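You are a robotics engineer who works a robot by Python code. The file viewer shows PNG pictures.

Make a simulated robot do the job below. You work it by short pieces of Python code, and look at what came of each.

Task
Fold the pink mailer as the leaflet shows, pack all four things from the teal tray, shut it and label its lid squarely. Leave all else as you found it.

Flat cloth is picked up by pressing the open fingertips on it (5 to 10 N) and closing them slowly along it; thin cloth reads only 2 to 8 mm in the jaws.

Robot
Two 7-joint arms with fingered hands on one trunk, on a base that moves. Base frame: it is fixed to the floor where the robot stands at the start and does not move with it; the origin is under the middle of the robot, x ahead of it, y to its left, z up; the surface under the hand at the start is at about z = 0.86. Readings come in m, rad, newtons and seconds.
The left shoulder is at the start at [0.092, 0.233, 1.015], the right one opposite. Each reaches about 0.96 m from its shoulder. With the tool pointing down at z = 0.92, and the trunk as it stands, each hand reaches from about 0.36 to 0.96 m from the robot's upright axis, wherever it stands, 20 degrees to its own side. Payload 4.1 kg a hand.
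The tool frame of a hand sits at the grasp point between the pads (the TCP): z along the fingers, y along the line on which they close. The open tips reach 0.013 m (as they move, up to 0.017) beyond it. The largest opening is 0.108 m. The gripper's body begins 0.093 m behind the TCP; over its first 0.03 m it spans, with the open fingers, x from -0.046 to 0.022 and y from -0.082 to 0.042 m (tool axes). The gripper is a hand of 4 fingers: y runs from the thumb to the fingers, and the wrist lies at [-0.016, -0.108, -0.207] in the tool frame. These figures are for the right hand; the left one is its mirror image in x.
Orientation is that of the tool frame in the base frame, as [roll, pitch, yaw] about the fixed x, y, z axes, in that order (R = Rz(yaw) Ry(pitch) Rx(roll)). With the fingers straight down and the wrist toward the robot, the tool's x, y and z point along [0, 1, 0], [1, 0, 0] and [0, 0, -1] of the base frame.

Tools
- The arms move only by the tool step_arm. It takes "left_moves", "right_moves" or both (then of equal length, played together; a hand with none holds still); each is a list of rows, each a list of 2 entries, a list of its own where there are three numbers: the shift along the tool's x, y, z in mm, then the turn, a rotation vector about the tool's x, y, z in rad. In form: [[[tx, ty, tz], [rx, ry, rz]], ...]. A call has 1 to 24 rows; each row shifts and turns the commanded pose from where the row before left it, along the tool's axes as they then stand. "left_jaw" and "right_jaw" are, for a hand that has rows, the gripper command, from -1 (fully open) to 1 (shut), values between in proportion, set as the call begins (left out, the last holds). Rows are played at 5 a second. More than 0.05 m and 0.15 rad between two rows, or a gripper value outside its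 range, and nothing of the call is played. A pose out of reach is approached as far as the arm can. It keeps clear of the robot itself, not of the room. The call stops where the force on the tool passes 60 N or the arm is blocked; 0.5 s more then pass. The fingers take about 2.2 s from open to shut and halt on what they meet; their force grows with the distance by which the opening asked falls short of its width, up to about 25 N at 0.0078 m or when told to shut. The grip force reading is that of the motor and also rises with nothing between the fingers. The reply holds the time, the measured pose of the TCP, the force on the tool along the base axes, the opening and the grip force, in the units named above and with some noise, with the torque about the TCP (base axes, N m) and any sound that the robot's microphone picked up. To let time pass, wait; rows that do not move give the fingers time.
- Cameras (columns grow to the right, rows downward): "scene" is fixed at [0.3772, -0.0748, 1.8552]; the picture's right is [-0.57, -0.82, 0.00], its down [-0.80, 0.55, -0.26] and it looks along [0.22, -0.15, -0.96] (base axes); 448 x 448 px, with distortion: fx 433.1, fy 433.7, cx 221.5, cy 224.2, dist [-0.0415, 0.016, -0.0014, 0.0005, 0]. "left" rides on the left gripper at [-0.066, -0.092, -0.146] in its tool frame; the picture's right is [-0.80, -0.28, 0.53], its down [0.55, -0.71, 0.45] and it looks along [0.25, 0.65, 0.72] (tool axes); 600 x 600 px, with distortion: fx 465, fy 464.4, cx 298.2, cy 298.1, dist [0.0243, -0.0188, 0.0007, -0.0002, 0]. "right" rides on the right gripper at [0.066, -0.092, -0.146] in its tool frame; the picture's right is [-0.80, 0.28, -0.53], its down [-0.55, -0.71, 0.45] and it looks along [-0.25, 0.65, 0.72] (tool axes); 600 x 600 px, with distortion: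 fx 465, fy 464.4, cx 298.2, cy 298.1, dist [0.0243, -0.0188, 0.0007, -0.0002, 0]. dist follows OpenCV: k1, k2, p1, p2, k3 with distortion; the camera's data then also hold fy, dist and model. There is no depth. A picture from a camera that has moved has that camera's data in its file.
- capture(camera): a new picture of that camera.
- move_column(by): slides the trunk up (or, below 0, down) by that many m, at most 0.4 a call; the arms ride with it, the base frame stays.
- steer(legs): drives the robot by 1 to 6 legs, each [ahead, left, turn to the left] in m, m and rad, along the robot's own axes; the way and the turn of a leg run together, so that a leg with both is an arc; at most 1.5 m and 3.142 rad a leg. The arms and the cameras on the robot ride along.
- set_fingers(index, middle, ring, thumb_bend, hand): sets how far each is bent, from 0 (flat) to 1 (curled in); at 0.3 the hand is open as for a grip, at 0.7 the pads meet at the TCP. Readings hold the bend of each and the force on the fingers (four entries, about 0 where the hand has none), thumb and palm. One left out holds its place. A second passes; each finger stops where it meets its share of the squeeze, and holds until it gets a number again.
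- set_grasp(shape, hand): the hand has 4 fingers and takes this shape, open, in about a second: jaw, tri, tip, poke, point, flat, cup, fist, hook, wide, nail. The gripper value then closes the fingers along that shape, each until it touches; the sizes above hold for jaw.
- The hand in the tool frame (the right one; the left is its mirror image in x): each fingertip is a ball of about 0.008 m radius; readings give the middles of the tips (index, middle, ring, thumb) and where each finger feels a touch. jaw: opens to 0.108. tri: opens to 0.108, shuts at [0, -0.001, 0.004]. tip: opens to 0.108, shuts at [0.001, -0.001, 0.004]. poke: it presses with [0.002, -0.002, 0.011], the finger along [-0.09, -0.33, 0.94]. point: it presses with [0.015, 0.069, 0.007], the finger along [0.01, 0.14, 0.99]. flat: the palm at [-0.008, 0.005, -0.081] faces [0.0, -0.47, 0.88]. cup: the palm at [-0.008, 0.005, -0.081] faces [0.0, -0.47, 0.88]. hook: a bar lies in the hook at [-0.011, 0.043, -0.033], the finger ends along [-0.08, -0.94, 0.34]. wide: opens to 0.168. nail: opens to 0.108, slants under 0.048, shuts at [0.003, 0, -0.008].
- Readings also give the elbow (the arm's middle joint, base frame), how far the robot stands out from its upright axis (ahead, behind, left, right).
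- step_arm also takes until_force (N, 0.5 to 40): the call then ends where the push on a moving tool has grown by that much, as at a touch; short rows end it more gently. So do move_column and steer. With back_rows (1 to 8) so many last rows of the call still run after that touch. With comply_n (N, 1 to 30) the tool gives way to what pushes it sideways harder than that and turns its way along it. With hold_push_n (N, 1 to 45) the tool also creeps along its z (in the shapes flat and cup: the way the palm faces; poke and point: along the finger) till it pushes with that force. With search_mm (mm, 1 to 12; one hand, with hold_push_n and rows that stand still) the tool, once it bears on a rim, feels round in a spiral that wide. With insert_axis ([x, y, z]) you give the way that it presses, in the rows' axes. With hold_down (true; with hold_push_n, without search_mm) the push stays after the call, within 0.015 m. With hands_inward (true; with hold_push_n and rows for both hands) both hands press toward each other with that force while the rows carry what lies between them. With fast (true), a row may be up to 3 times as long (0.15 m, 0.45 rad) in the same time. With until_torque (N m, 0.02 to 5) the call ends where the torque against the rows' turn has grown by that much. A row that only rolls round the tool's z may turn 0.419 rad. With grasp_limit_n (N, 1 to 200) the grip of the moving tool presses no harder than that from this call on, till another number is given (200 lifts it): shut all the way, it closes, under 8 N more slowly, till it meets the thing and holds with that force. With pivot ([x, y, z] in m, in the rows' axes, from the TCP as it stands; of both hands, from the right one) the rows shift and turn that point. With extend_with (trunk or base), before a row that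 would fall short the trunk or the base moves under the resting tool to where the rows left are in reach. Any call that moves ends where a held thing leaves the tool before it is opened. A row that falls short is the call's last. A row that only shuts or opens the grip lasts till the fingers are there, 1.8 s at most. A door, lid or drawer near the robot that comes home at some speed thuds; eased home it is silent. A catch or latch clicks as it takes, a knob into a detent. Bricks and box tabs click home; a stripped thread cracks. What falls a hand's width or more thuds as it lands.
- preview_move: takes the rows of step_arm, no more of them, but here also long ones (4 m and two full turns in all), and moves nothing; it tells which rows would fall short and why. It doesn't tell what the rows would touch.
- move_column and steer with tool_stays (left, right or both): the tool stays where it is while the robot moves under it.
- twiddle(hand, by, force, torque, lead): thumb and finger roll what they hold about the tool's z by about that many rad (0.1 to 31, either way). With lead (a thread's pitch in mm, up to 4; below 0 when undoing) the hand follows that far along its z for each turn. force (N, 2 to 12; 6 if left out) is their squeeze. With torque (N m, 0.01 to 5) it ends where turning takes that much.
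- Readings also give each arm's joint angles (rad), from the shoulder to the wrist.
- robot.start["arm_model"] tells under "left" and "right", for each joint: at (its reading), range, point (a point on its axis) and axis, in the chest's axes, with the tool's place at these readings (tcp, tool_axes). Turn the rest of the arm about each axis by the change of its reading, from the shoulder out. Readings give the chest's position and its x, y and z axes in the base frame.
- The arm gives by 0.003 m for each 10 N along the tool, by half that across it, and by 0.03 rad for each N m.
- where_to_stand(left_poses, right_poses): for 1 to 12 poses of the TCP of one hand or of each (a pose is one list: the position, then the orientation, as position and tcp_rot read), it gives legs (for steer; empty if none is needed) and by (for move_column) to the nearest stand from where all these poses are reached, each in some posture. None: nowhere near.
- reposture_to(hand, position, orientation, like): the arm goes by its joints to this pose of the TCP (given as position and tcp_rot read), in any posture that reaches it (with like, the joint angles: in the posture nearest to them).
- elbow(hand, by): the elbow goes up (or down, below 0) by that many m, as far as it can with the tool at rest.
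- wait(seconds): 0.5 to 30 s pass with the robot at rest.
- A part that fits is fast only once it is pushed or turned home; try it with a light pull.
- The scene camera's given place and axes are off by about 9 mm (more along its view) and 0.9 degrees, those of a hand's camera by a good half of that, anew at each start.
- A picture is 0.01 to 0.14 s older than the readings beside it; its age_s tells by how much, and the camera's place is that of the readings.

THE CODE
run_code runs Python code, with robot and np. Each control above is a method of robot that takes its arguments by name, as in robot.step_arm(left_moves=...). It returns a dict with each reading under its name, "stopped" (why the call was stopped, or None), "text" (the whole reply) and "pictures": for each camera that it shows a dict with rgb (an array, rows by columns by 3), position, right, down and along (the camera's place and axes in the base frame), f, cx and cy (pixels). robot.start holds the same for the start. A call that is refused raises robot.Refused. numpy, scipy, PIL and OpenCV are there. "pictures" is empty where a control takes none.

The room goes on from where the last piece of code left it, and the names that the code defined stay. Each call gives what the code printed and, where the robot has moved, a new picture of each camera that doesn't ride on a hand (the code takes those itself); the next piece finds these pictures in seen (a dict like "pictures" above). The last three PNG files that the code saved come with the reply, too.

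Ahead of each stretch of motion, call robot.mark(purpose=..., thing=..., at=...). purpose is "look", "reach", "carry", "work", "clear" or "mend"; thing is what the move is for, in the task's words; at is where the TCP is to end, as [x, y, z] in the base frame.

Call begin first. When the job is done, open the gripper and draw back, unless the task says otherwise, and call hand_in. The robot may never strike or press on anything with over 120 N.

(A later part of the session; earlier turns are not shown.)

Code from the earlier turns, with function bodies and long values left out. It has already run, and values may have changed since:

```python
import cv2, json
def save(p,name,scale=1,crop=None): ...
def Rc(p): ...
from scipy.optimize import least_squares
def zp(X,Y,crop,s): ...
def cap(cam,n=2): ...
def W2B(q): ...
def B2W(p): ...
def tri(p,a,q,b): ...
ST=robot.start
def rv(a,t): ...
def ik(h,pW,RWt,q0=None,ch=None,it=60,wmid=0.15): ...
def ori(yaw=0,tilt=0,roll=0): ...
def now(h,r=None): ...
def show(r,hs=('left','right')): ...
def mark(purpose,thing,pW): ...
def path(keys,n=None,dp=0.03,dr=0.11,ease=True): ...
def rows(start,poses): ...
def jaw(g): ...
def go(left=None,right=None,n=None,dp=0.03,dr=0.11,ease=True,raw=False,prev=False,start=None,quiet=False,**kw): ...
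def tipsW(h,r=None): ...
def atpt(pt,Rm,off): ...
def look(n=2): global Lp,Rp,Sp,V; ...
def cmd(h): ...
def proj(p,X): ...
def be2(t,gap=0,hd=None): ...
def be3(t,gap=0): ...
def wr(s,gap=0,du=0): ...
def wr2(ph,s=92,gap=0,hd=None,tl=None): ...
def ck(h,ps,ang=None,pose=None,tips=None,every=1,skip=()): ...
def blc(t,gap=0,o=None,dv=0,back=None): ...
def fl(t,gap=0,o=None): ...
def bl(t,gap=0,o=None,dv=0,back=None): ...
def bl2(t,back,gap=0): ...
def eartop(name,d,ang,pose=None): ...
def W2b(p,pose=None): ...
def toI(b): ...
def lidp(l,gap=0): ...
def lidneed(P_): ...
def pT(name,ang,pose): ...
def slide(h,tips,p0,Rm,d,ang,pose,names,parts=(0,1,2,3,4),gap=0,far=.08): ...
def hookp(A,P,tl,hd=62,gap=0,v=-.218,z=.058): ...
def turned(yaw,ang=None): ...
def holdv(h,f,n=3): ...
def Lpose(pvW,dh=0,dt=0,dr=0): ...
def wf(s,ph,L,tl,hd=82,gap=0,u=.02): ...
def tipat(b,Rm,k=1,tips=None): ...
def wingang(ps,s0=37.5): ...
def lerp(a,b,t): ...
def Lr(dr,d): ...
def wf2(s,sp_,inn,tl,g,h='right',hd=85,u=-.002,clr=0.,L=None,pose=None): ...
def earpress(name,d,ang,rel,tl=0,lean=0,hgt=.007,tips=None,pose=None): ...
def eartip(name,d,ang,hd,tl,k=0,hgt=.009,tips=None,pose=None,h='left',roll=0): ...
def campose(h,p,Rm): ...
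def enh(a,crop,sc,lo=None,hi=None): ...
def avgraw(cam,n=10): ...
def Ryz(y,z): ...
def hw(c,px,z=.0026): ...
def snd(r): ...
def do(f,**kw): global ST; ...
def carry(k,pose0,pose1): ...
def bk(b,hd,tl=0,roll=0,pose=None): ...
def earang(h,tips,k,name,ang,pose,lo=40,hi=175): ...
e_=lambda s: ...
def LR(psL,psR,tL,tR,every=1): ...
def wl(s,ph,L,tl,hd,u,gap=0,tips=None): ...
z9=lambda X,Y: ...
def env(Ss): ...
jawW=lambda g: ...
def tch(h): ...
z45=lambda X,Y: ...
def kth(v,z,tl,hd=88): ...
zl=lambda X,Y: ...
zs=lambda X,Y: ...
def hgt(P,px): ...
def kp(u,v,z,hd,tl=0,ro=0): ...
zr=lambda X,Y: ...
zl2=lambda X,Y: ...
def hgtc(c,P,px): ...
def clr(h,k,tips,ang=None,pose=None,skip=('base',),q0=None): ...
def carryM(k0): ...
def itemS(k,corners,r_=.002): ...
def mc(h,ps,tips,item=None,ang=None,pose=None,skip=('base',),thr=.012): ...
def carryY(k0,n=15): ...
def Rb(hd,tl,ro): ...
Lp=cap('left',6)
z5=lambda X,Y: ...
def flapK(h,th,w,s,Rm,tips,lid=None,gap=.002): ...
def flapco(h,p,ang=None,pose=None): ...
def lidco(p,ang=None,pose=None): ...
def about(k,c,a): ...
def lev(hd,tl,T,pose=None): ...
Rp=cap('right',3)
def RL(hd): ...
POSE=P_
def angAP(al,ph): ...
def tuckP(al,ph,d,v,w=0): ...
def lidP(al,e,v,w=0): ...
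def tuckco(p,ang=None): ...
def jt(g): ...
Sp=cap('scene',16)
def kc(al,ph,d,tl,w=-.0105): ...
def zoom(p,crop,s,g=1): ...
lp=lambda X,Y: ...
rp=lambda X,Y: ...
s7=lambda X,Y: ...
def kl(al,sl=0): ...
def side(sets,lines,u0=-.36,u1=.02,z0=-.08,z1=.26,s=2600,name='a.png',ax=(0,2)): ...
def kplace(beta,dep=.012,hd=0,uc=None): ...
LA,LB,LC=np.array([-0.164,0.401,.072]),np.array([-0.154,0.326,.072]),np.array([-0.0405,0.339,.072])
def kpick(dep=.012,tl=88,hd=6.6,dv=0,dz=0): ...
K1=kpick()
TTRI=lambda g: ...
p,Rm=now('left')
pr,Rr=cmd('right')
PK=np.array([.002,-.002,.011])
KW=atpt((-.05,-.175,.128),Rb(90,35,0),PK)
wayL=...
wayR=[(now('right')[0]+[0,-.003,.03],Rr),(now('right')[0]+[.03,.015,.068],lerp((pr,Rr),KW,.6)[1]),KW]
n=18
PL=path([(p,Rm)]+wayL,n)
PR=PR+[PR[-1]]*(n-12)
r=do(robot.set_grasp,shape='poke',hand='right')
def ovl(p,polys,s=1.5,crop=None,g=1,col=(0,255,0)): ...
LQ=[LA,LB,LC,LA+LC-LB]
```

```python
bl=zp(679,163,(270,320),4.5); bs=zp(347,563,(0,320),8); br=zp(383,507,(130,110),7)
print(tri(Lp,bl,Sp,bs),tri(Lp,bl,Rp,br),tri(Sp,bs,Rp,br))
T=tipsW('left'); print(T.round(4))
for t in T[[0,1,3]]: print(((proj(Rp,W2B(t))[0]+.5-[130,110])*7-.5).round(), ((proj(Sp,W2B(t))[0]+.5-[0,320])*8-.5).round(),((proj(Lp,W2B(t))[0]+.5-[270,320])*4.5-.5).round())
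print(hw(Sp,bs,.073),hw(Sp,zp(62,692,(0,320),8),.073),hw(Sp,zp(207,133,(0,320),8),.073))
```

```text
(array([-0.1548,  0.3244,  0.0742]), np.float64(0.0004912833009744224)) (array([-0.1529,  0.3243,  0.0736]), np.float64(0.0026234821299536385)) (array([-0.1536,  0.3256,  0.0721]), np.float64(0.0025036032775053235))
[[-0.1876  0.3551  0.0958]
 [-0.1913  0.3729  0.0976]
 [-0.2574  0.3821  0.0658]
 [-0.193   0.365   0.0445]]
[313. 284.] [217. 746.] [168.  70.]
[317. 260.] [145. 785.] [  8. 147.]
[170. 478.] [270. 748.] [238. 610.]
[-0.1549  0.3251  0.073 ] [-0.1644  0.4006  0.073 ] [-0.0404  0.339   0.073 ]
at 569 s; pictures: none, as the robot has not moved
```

```python
LA,LB,LC=np.array([-0.164,0.4005,.0735]),np.array([-0.1543,0.3248,.0735]),np.array([-0.0402,0.339,.0735])
K1=kpick(.014,89,7.1,0,.0005); print(K1[0])
mark('reach','label',K1[0])
p,Rm=now('left'); ps=path([(p,Rm),K1],4)
r=go(left=ps,raw=True,until_force=4)
print(tipsW('left').round(4),tch('left'),ST['right_fingertips'])
look(2); LQ=[LA,LB,LC,LA+LC-LB]
save(ovl(Lp,[LQ],g=.8),'l.png'); save(ovl(Rp,[LQ],7,(130,110,280,250),g=.9),'r.png'); save(zoom(Sp,(0,320,80,448),8),'s.png')
```

```text
[-0.1487  0.3639  0.0741]
t 570.8 stopped: None
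left W [-152.4  361.8   76. ] y [0.013 0.002 1.   ] z [ 0.992  0.125 -0.013] F [-0.1  0.3 -0.4] gap 0.0366 ff [0.0, 0.1, 0.1, 0.1, 0.1, 0.0] q [ 0.22  1.12 -1.25  1.54 -1.61 -1.71  2.66]
  > left joints allow a turn about the tool's z of: [2.269, -0.524]
  > stops so far: 1, the hardest at 65 N
[[-0.1459  0.354   0.1005]
 [-0.1497  0.3717  0.1024]
 [-0.215   0.3806  0.0688]
 [-0.1499  0.3642  0.0492]] [] [[0.0018, 0.0007, 0.0034], [-0.0097, -0.0036, -0.0512], [-0.0274, -0.0085, -0.06], [0.005, -0.0027, -0.0439]]
at 571 s; pictures: scene, l.png, r.png, s.png
```

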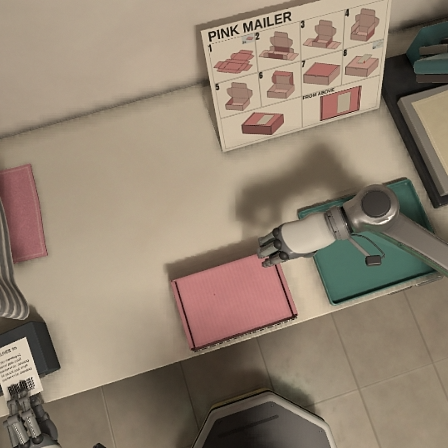

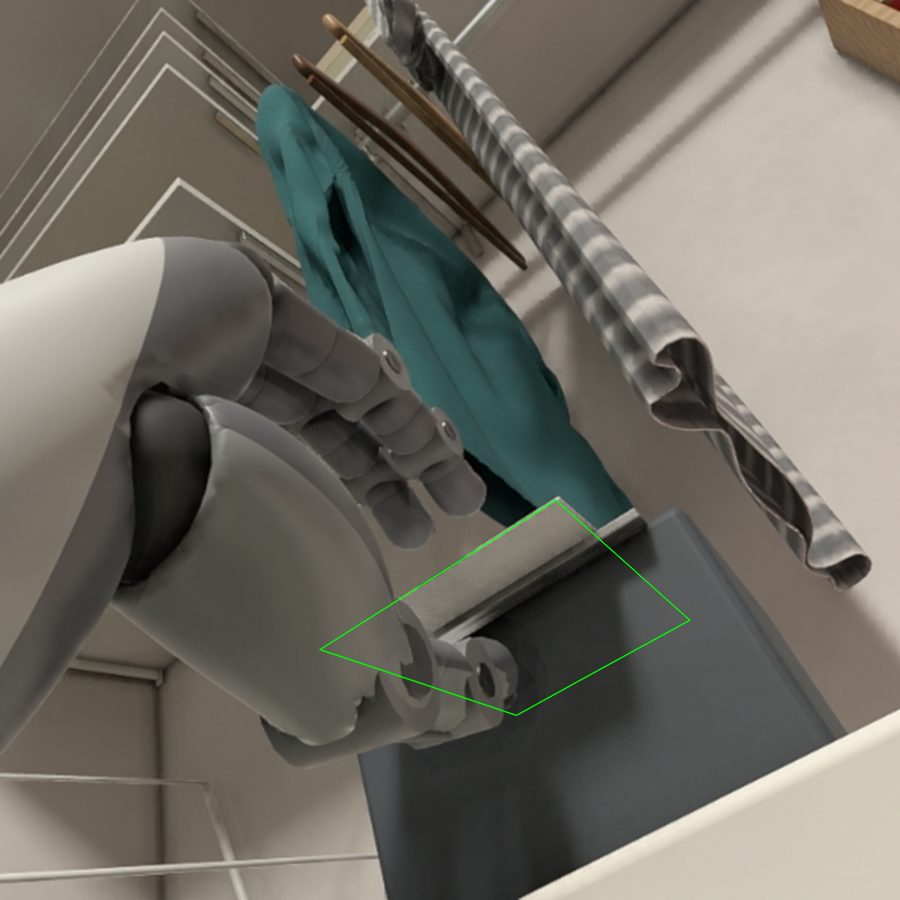

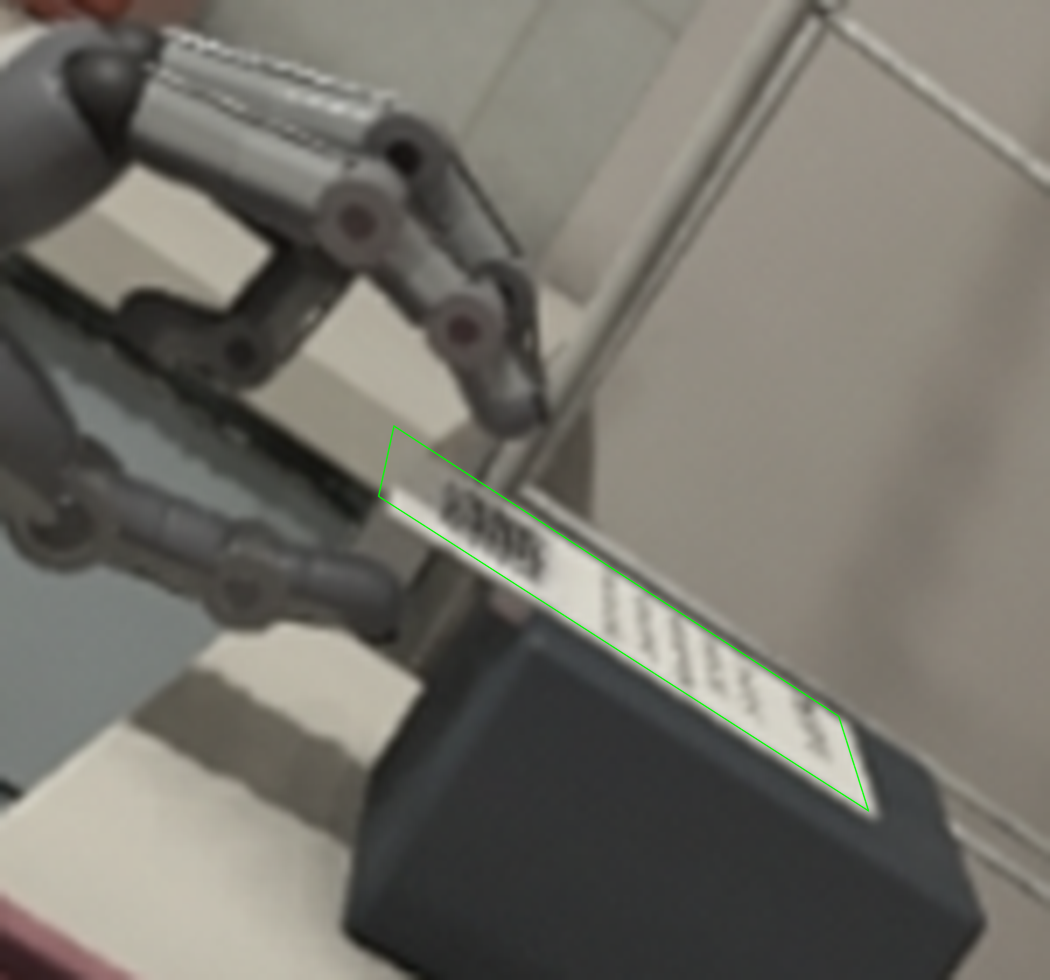

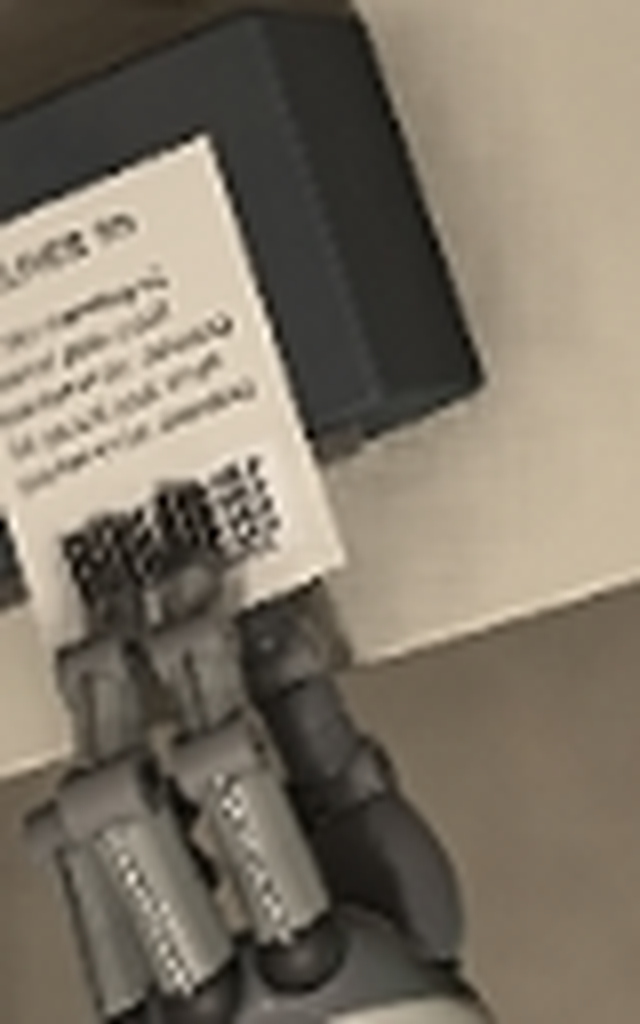

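```python
p,Rm=now('left'); k=(p+[.004,.002,-.0018],Rm)
mark('reach','label',k[0])
r=go(left=[k]*7,raw=True,left_jaw=1.0,grasp_limit_n=7)
print(ST['left_fingertips'],ST.get('left_touch'),ST['left_grasp_force'])
look(2)
save(ovl(Lp,[LQ],g=.8),'l.png'); save(ovl(Rp,[LQ],7,(130,110,280,250),g=.9),'r.png'); save(zoom(Sp,(0,320,80,448),8),'s.png')
```

```text
t 572.7 stopped: None
left W [-148.5  363.9   75. ] y [0.011 0.001 1.   ] z [ 0.992  0.126 -0.011] F [0.8 0.7 3.7] gap 0.0 ff [2.7, 2.4, 0.0, 0.0, 1.9, 0.1] q [ 0.22  1.11 -1.25  1.52 -1.61 -1.71  2.66]
  > left joints allow a turn about the tool's z of: [2.269, -0.524]
  > stops so far: 1, the hardest at 65 N
[[-0.0101, 0.0059, 0.0049], [0.0088, 0.0061, 0.0051], [0.0273, -0.0082, -0.0609], [-0.0007, -0.0064, 0.0031]] [[-0.0102, 0.0005, 0.0052], [0.0107, 0.0001, 0.0046], None, [-0.0007, 0.0004, 0.0032]] 7.6
at 573 s; pictures: scene, l.png, r.png, s.png
```

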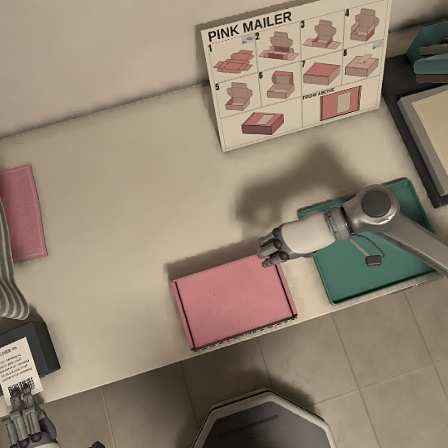

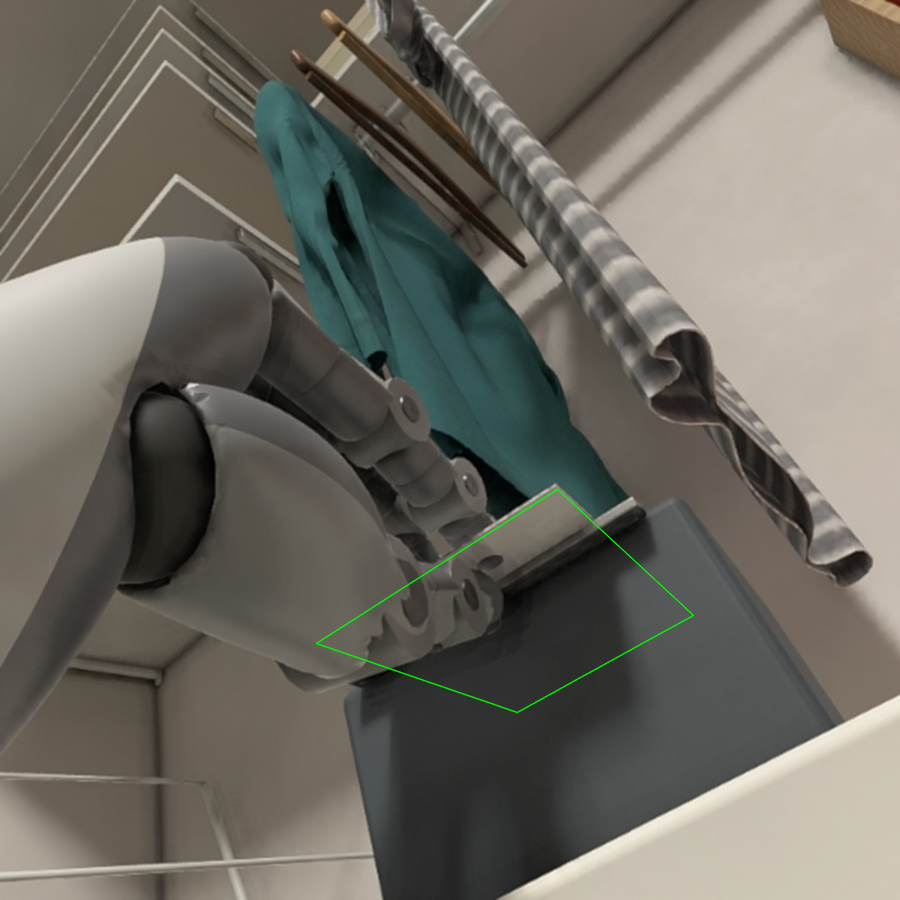

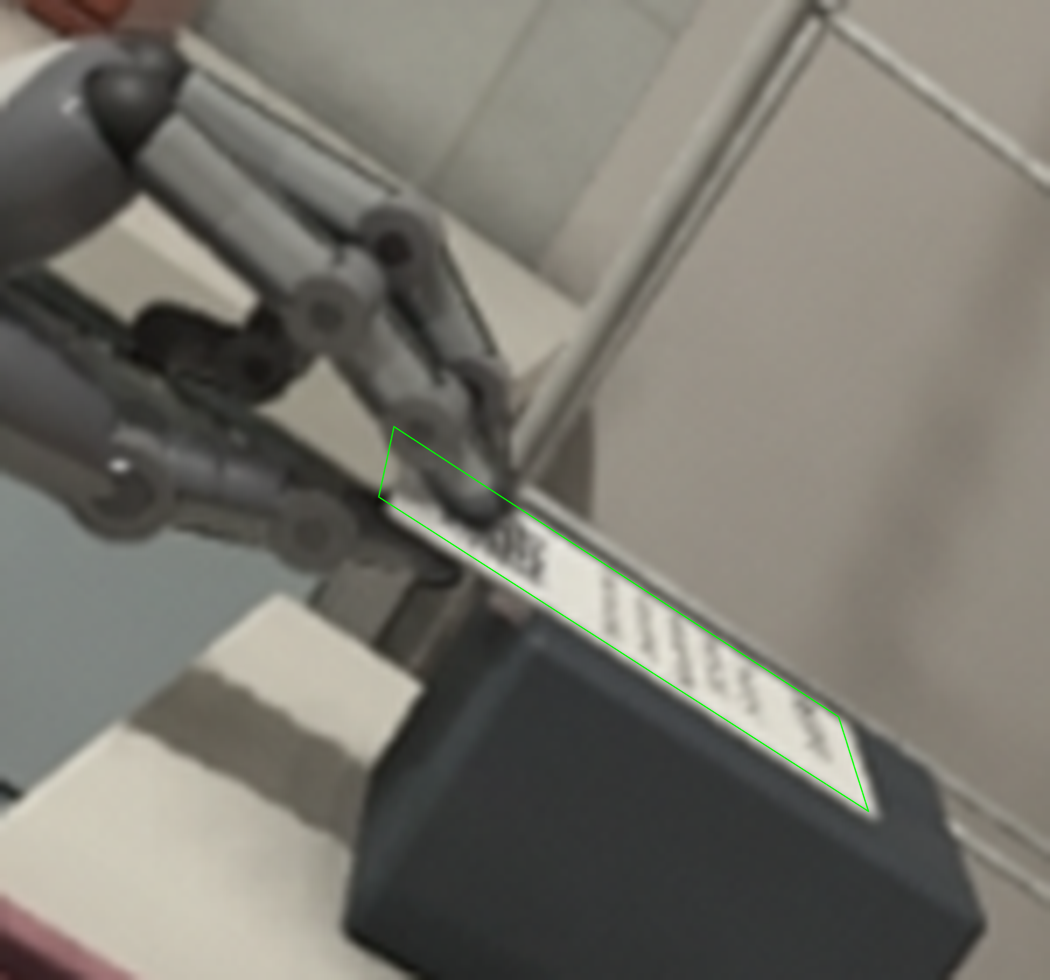

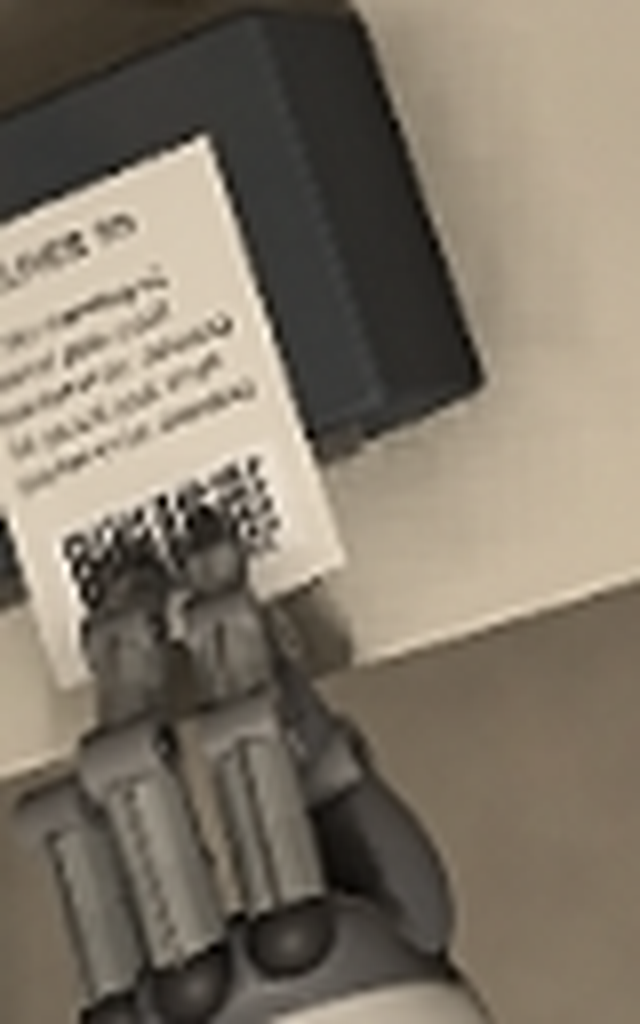

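```python
p,Rm=now('left'); GP=(p.copy(),Rm.copy()); eb=-Rm[:,2]*[1,1,0]
ps=[(p+eb*a+[0,0,b],Rm) for a,b in((.001,.002),(.003,.005),(.006,.008),(.010,.012),(.015,.016),(.021,.02))]
mark('carry','label',ps[-1][0])
r=go(left=ps,raw=True,until_force=11)
print(ST['left_fingertips'],ST.get('left_touch'),ST['left_grasp_force'])
look(2)
save(ovl(Lp,[LQ],g=.8),'l.png'); save(ovl(Rp,[LQ],7,(130,110,280,250),g=.9),'r.png'); save(zoom(Sp,(0,320,80,448),8),'s.png')
```

```text
t 574.5 stopped: None
left W [-169.1  360.1   93. ] y [0.016 0.002 1.   ] z [ 0.992  0.127 -0.016] F [ 0.3 -0.3  1.2] gap 0.0 ff [3.3, 2.6, 0.0, 0.0, 5.6, 0.0] q [ 0.19  1.16 -1.25  1.62 -1.62 -1.72  2.62]
  > left joints allow a turn about the tool's z of: [2.269, -0.698]
  > stops so far: 1, the hardest at 65 N
[[-0.0087, 0.0034, 0.0041], [0.0094, 0.0051, 0.0042], [0.0275, -0.0041, -0.0707], [-0.0014, -0.0082, 0.0021]] [[-0.0093, -0.0014, 0.004], [0.0104, -0.0008, 0.0027], None, [0.0, -0.0029, 0.0032]] 6.9
at 575 s; pictures: scene, l.png, r.png, s.png
```

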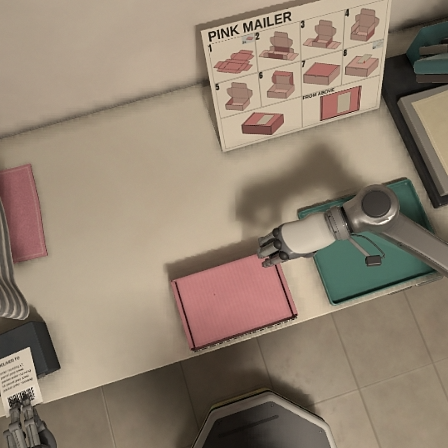

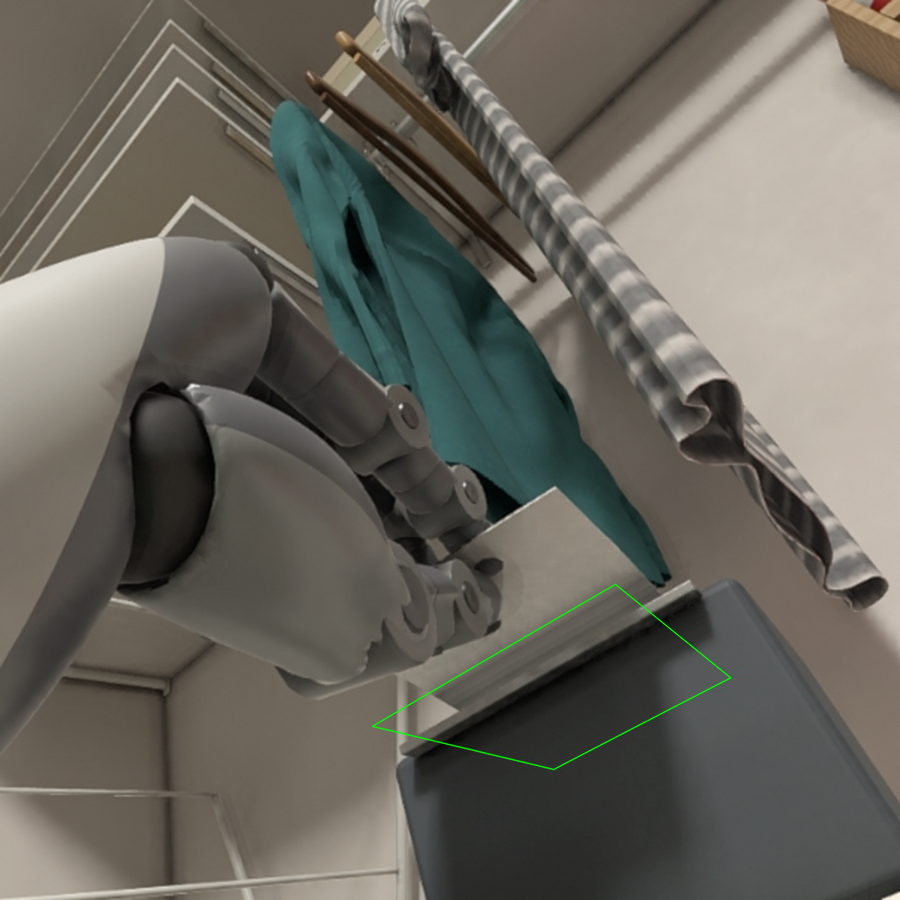

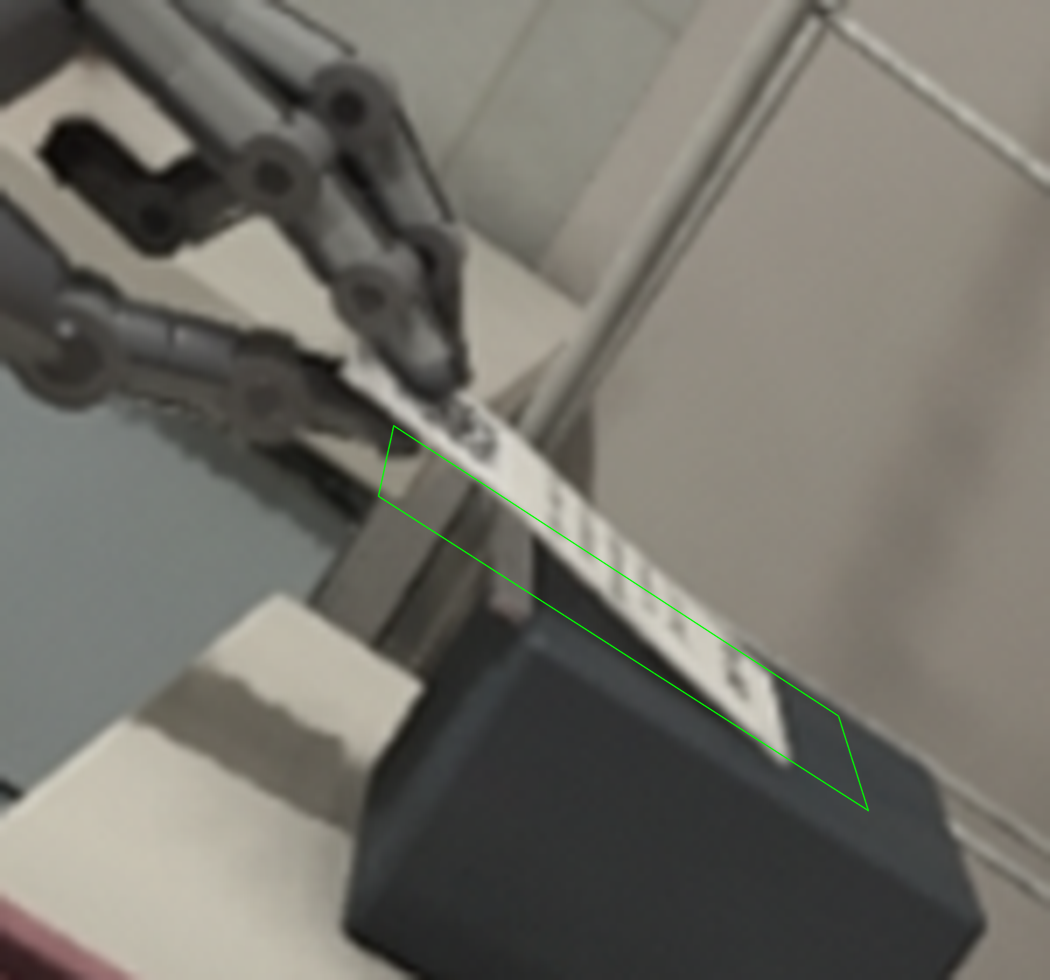

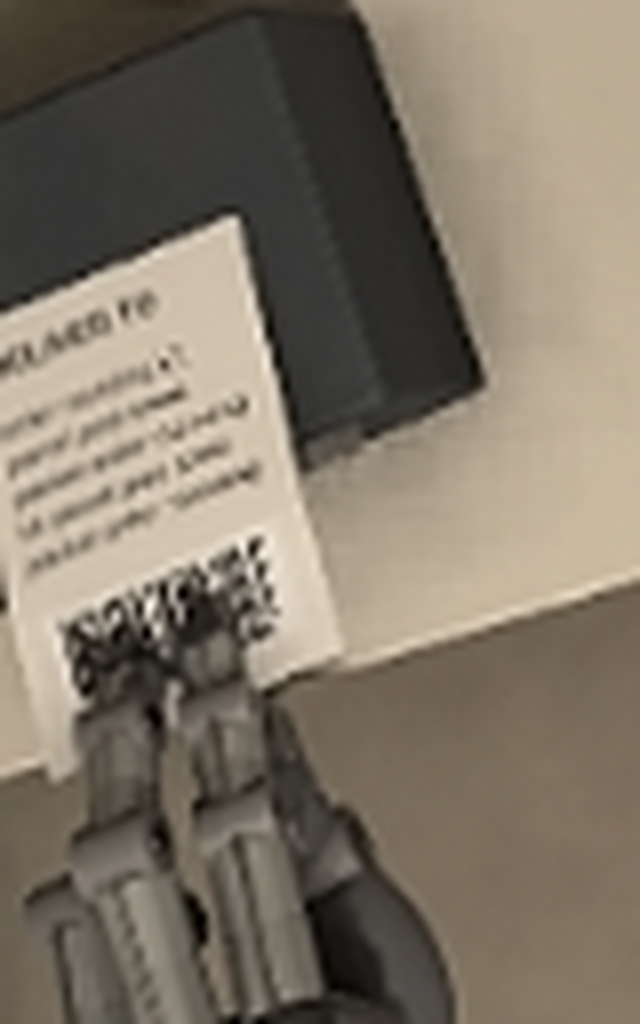

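```python
p,Rm=now('left')
KH=(np.array([-.139,POSE[1],.133]),Rb(0,85,0))
way=[(p+[-.012,-.008,.03],Rm),(np.array([-.188,.25,.142]),ori(5.5,88,0)),(np.array([-.158,0.02,.142]),ori(1,86,0)),KH]
PL=path([(p,Rm)]+way,19)
def labS(pitch=14):
    e=np.array([0,-np.sin(np.radians(pitch)),np.cos(np.radians(pitch))]); o=np.array([0,-.002,.003])
    C=[o+e*a+[b,0,0] for a,b in((-.014,.038),(-.014,-.038),(.101,-.038),(.101,.038))]
    return np.c_[np.concatenate([np.linspace(C[i],C[(i+1)%4],8) for i in range(4)]),np.full(32,.001)]
mc('left',PL,np.array(ST['left_fingertips']),item=labS(16),thr=.02)
print(np.array([np.linalg.norm(a[0]) for a in rows((p,Rm),PL)]).round(0))
go(left=PL,raw=True,prev=True)
q=np.array(ST['left_joint angles'])
for i,k in enumerate(PL):
    q,e1,e2,m,pts=ik('left',*k,q,it=14,wmid=.06)
    if i%3==0: print(i,k[0].round(3),q.round(2),round(e1,4),round(e2,3),'elbow',pts[3].round(3),'wrist',pts[5].round(3))
```

```text
0 hand:disp 19 item:disp 2; 1 item:disp 16; 18 item:lid 20
[18. 15. 14. 24. 31. 32. 29. 31. 32. 32. 32. 31. 30. 28. 26. 24. 21. 18. 15.]
19 rows every row is in reach
left fingertips at the last pose, as now bent (base frame): [[0.399, -0.139, 0.997], [0.405, -0.121, 0.998], [0.338, -0.083, 0.995], [0.4, -0.131, 0.985]]
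0 [-0.176  0.358  0.11 ] [ 0.17  1.19 -1.22  1.69 -1.63 -1.7   2.58] 0.0 0.0 elbow [-0.526  0.533  0.241] wrist [-0.385  0.347  0.005]
3 [-0.186  0.317  0.136] [ 0.12  1.17 -1.15  1.83 -1.67 -1.64  2.44] 0.0 0.0 elbow [-0.536  0.531  0.234] wrist [-0.395  0.308  0.032]
6 [-0.187  0.225  0.142] [ 0.13  1.   -1.13  1.92 -1.73 -1.54  2.22] 0.0 0.0 elbow [-0.526  0.496  0.18 ] wrist [-0.399  0.223  0.042]
9 [-0.177  0.131  0.142] [ 0.18  0.79 -1.14  1.91 -1.77 -1.43  2.05] 0.0 0.0 elbow [-0.504  0.438  0.122] wrist [-0.39   0.136  0.045]
12 [-0.161  0.039  0.142] [ 0.23  0.56 -1.15  1.83 -1.78 -1.36  1.92] 0.0 0.0 elbow [-0.478  0.365  0.079] wrist [-0.375  0.051  0.048]
15 [-0.149 -0.038  0.139] [ 0.28  0.37 -1.17  1.71 -1.8  -1.33  1.85] 0.0 0.0 elbow [-0.459  0.295  0.056] wrist [-0.364 -0.023  0.047]
18 [-0.139 -0.092  0.133] [ 0.31  0.23 -1.17  1.58 -1.81 -1.32  1.84] 0.0 0.0 elbow [-0.447  0.243  0.048] wrist [-0.355 -0.076  0.043]
at 575 s; pictures: scene
```

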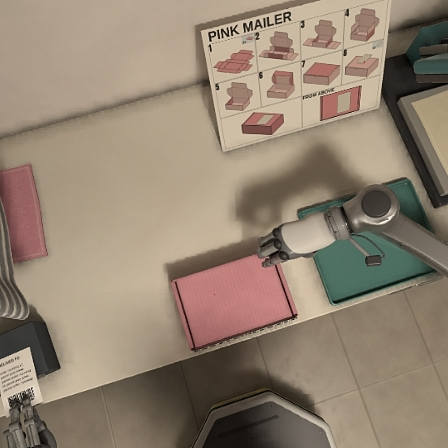

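```python
SB=cap('scene',8); RB=cap('right',4)
def orth(p,u0,u1,v0,v1,z,res):
    U,Vv=np.meshgrid(np.arange(u1,u0,-res),np.arange(v1,v0,-res),indexing='ij'); Pw=np.c_[U.ravel(),Vv.ravel(),np.full(U.size,z)]
    uv=proj(p,W2B(Pw)).astype(np.float32).reshape(*U.shape,2)
    return cv2.remap(p['rgb'].astype(np.float32),uv[...,0],uv[...,1],cv2.INTER_CUBIC).clip(0,255).astype(np.uint8)
U0,U1,V0,V1,RES=-.19,0.0,-.225,.04,.00025
save(orth(SB,U0,U1,V0,V1,.074,RES),'s.png'); save(orth(RB,U0,U1,V0,V1,.074,RES),'r.png')
```

```text
at 575 s; pictures: s.png, r.png
```

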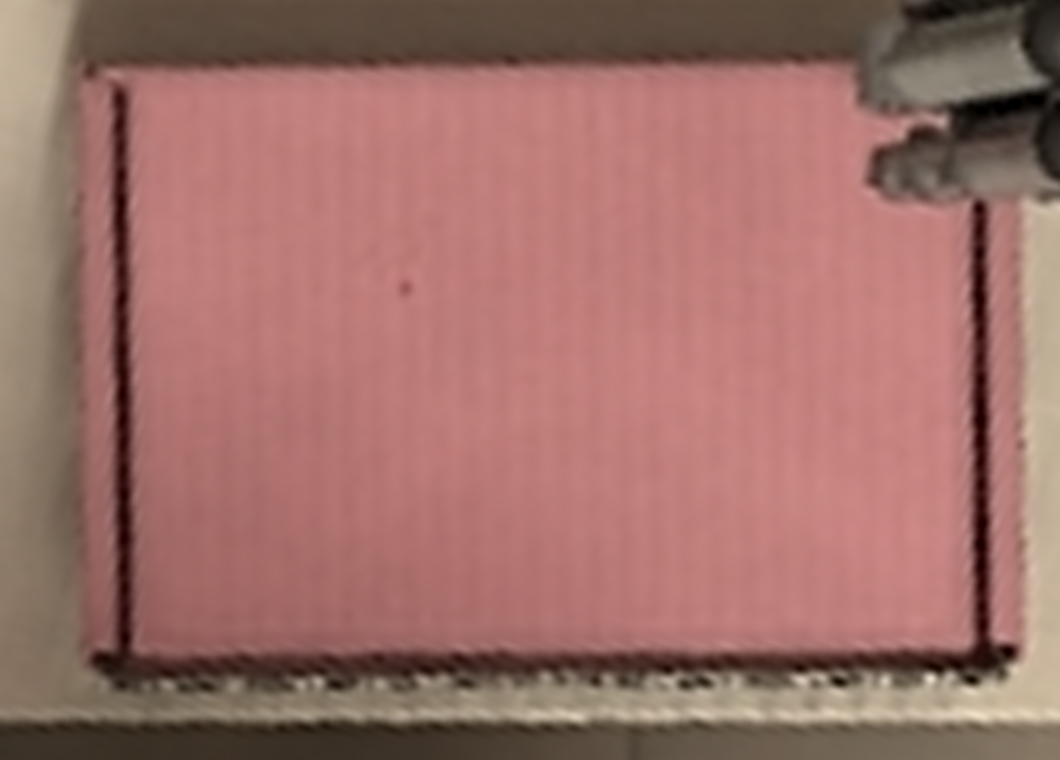

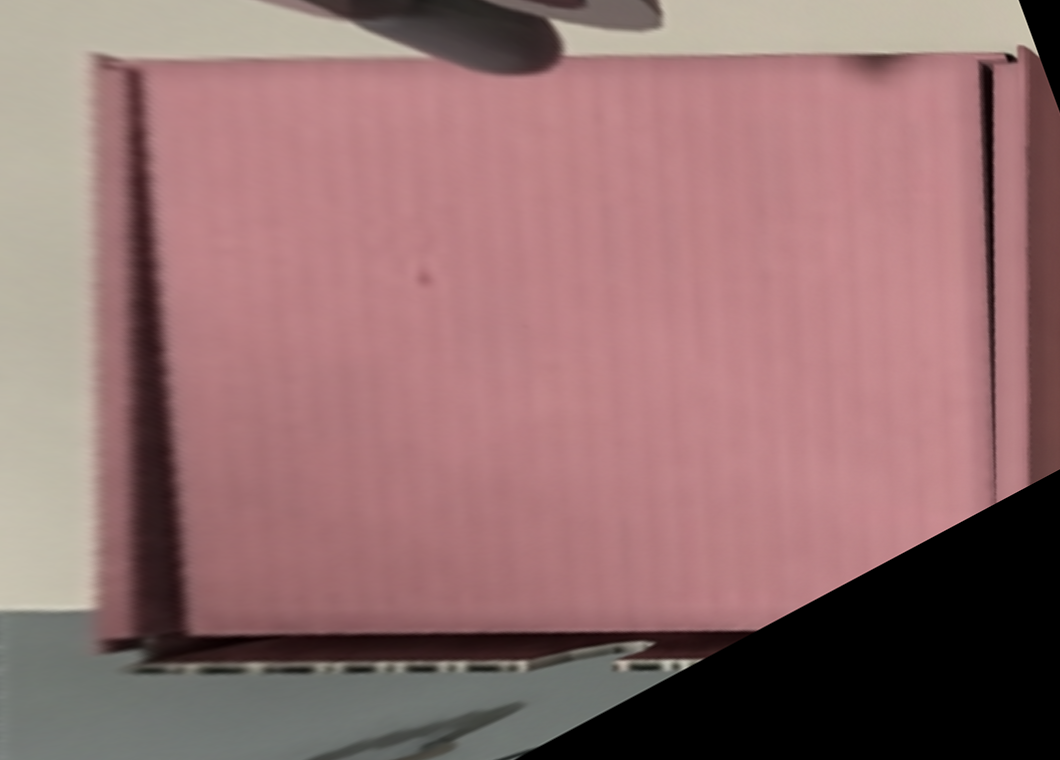

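```python
from scipy.ndimage import gaussian_filter1d as g1
def edge(im,kind,c0,rng,half=14,sgn=0,ch=None,step=6):
    "sub-pixel edge in an ortho picture; kind 'h': rows near c0 over columns rng"
    g=im.astype(float); g=g.mean(2) if ch is None else g@np.array(ch,float)
    if kind=='v': g=g.T
    out=[]
    for j in range(rng[0],rng[1],step):
        c=int(c0(j) if callable(c0) else c0); pr=g[c-half-8:c+half+8,j:j+step].mean(1); d=g1(pr,2,order=1)[8:-8]; d=abs(d) if sgn==0 else d*sgn; i=int(d.argmax())
        if 0<i<len(d)-1: out.append((j+step/2-.5,c-half+i+.5*(d[i-1]-d[i+1])/(d[i-1]-2*d[i]+d[i+1])))
    out=np.array(out); f=least_squares(lambda x: x[0]+x[1]*(out[:,0]-out[:,0].mean())-out[:,1],[np.median(out[:,1]),0],loss='cauchy').x
    return out[:,0].mean(),f[0],f[1]
im=orth(SB,U0,U1,V0,V1,.073,RES)
eb_=edge(im,'h',66,(150,840),sgn=1); ef_=edge(im,'h',651,(150,950),sgn=-1); el_=edge(im,'v',130,(100,630),8,sgn=1); er_=edge(im,'v',974,(220,630),8,sgn=-1)
for n_,e in (('back',eb_),('front',ef_)): print(n_,U1-(e[1]+e[2]*(552-e[0]))*RES,np.degrees(-e[2]))
for n_,e in (('left',el_),('right',er_)): print(n_,V1-(e[1]+e[2]*(358-e[0]))*RES,np.degrees(e[2]))
LIDC=np.array([-.0896,-.098]); LIDY=.45
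POSE=[-.0918,-.098,np.radians(.45)]; yb=.45; ANG=angAP(-1.3,88)
p,Rm=now('left')
KH=(np.array([-.137,-.0985,.131]),Rb(0,85,0))
way=[(p+[-.012,-.008,.03],Rm),(np.array([-.188,.25,.142]),ori(5.5,88,0)),(np.array([-.158,0.02,.142]),ori(1,86,0)),KH]
PL=path([(p,Rm)]+way,19)
mc('left',PL,np.array(ST['left_fingertips']),item=labS(16),thr=.02)
mark('carry','label',KH[0])
r=go(left=PL,raw=True,grasp_limit_n=5)
print(ST['left_fingertips'],ST.get('left_touch'),ST['left_grasp_force'])
look(3)
def labQ(pitch,roll=0,yaw=0,dx=0,dep=.014,y0=-.002,k=None):
    k=k or now('left'); Q=rv((1,0,0),np.radians(pitch))@rv((0,0,1),np.radians(roll))@rv((0,1,0),np.radians(yaw)); o=np.array([dx,y0,.003])
    return np.array([k[0]+k[1]@(o+Q@[b,0,a]) for a,b in((-dep,.038),(-dep,-.038),(.115-dep,-.038),(.115-dep,.038))])
Q=labQ(12); print(Q.round(4))
save(ovl(Lp,[Q],g=.8),'l.png'); save(ovl(Rp,[Q],g=.9),'r.png'); save(ovl(Sp,[Q],6,(160,240,320,390)),'s.png')
```

```text
back -0.016183325552433837 0.5015858938697981
front -0.16321288675238227 0.254552656428868
left 0.007879734485416352 0.5518185419382133
right -0.20338844983894153 0.3670229469831012
0 hand:disp 20 item:disp 3; 1 item:disp 16; 18 item:lid 18
t 579.6 stopped: None
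left W [-135.7  -99.2  130. ] y [ 0.083 -0.005  0.997] z [ 0.997  0.006 -0.083] F [0.4 0.7 0.1] gap 0.0 ff [2.0, 1.7, 0.1, 0.0, 3.8, 0.1] q [ 0.44  0.26 -1.33  1.56 -1.68 -1.48  1.82]
  > left joints allow a turn about the tool's z of: [4.538, -1.047]
  > stops so far: 1, the hardest at 65 N
[[-0.0099, 0.0053, 0.0034], [0.0091, 0.0044, 0.0046], [0.0269, -0.0045, -0.0708], [-0.0014, -0.0082, 0.0021]] [[-0.0099, -0.0011, 0.004], [0.0101, -0.0007, 0.004], None, [-0.0015, -0.0015, 0.0042]] 5.3
[[-0.1465 -0.0613  0.132 ]
 [-0.1461 -0.1373  0.1316]
 [-0.036  -0.1365  0.0984]
 [-0.0364 -0.0605  0.0988]]
at 580 s; pictures: scene, l.png, r.png, s.png
```

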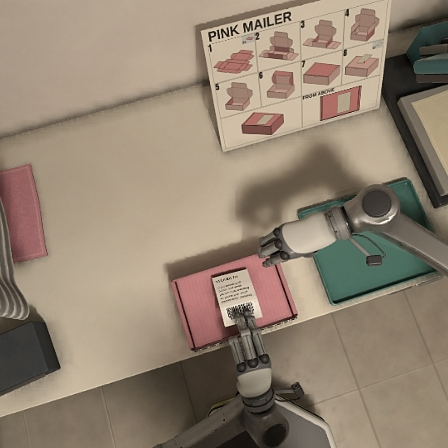

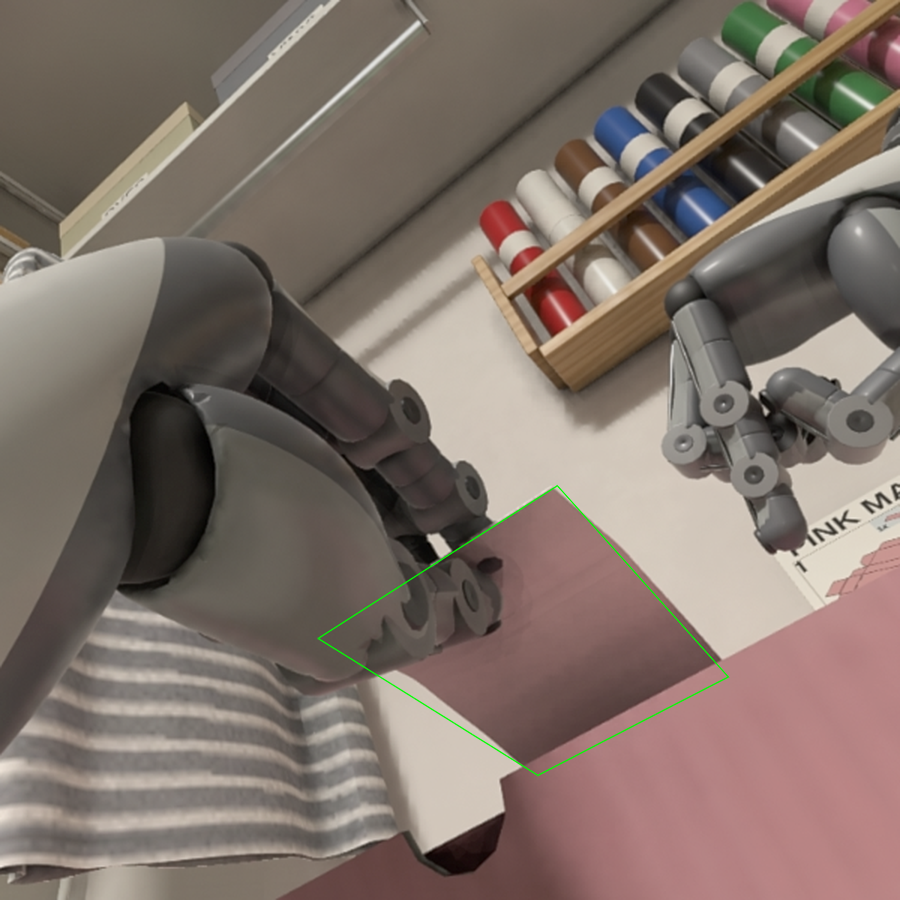

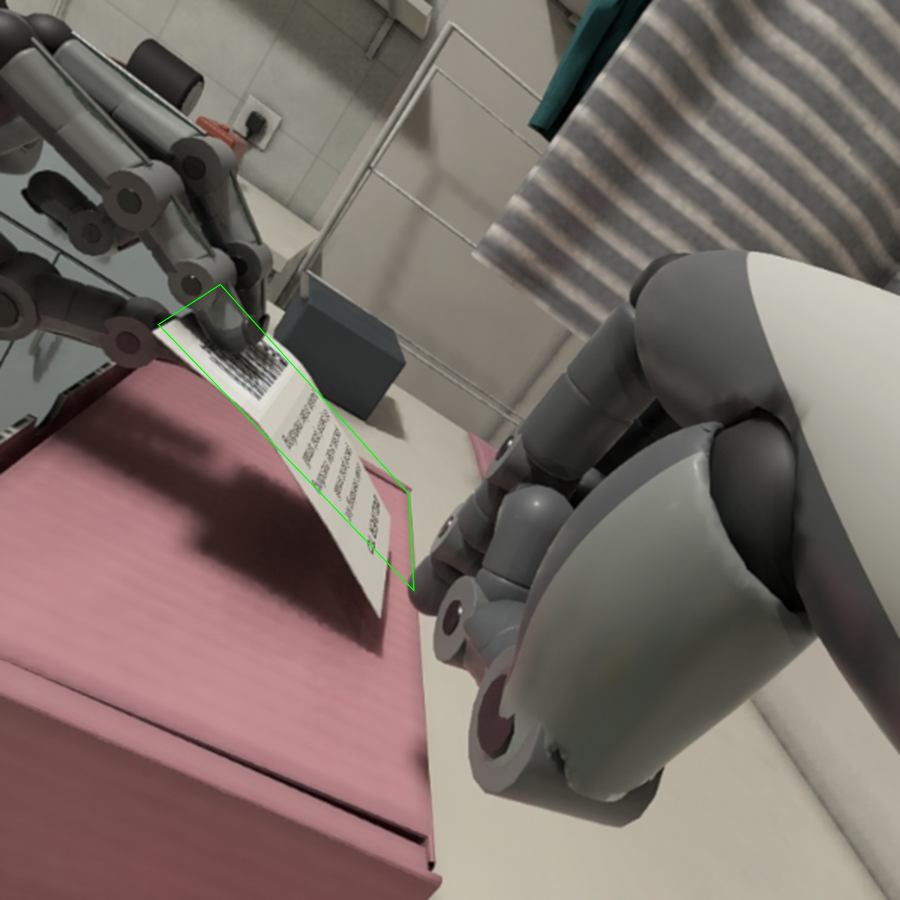

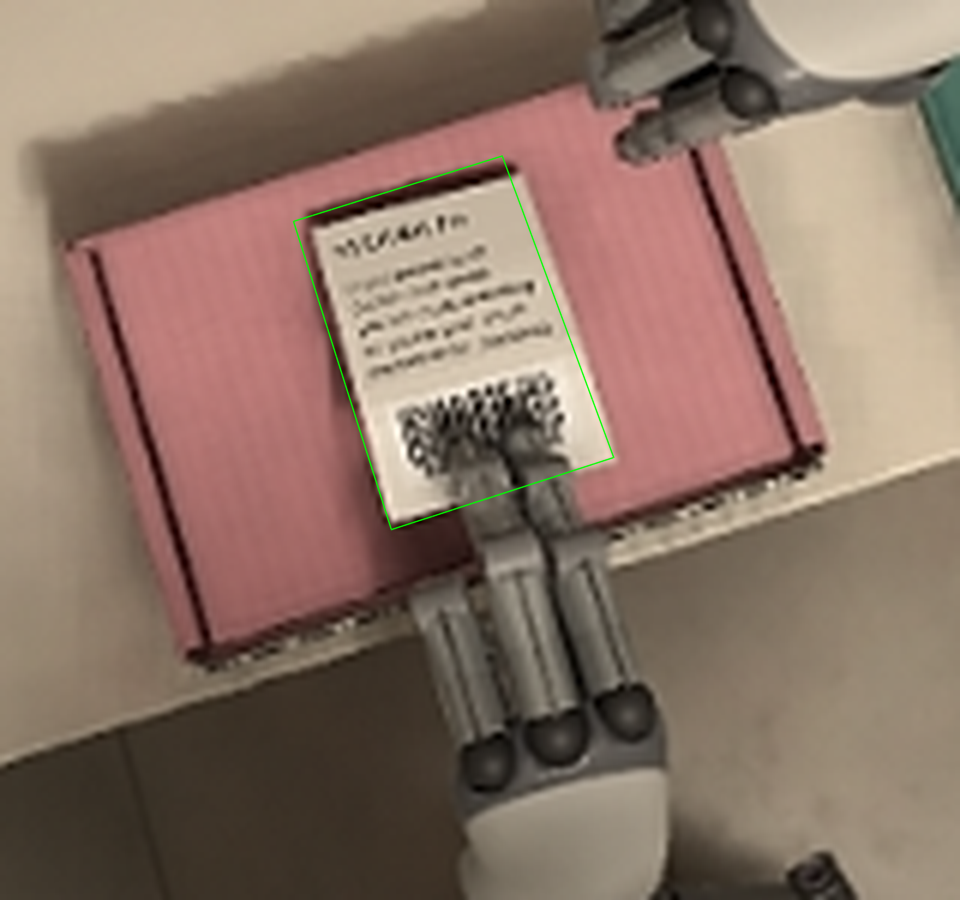

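```python
look(5)
save(zoom(Rp,(85,180,305,450),4,.9),'r.png'); save(zoom(Sp,(200,258,275,338),12),'s.png'); save(zoom(Lp,(230,300,520,560),3.4,.8),'l.png')
```

```text
at 580 s; pictures: r.png, s.png, l.png
```

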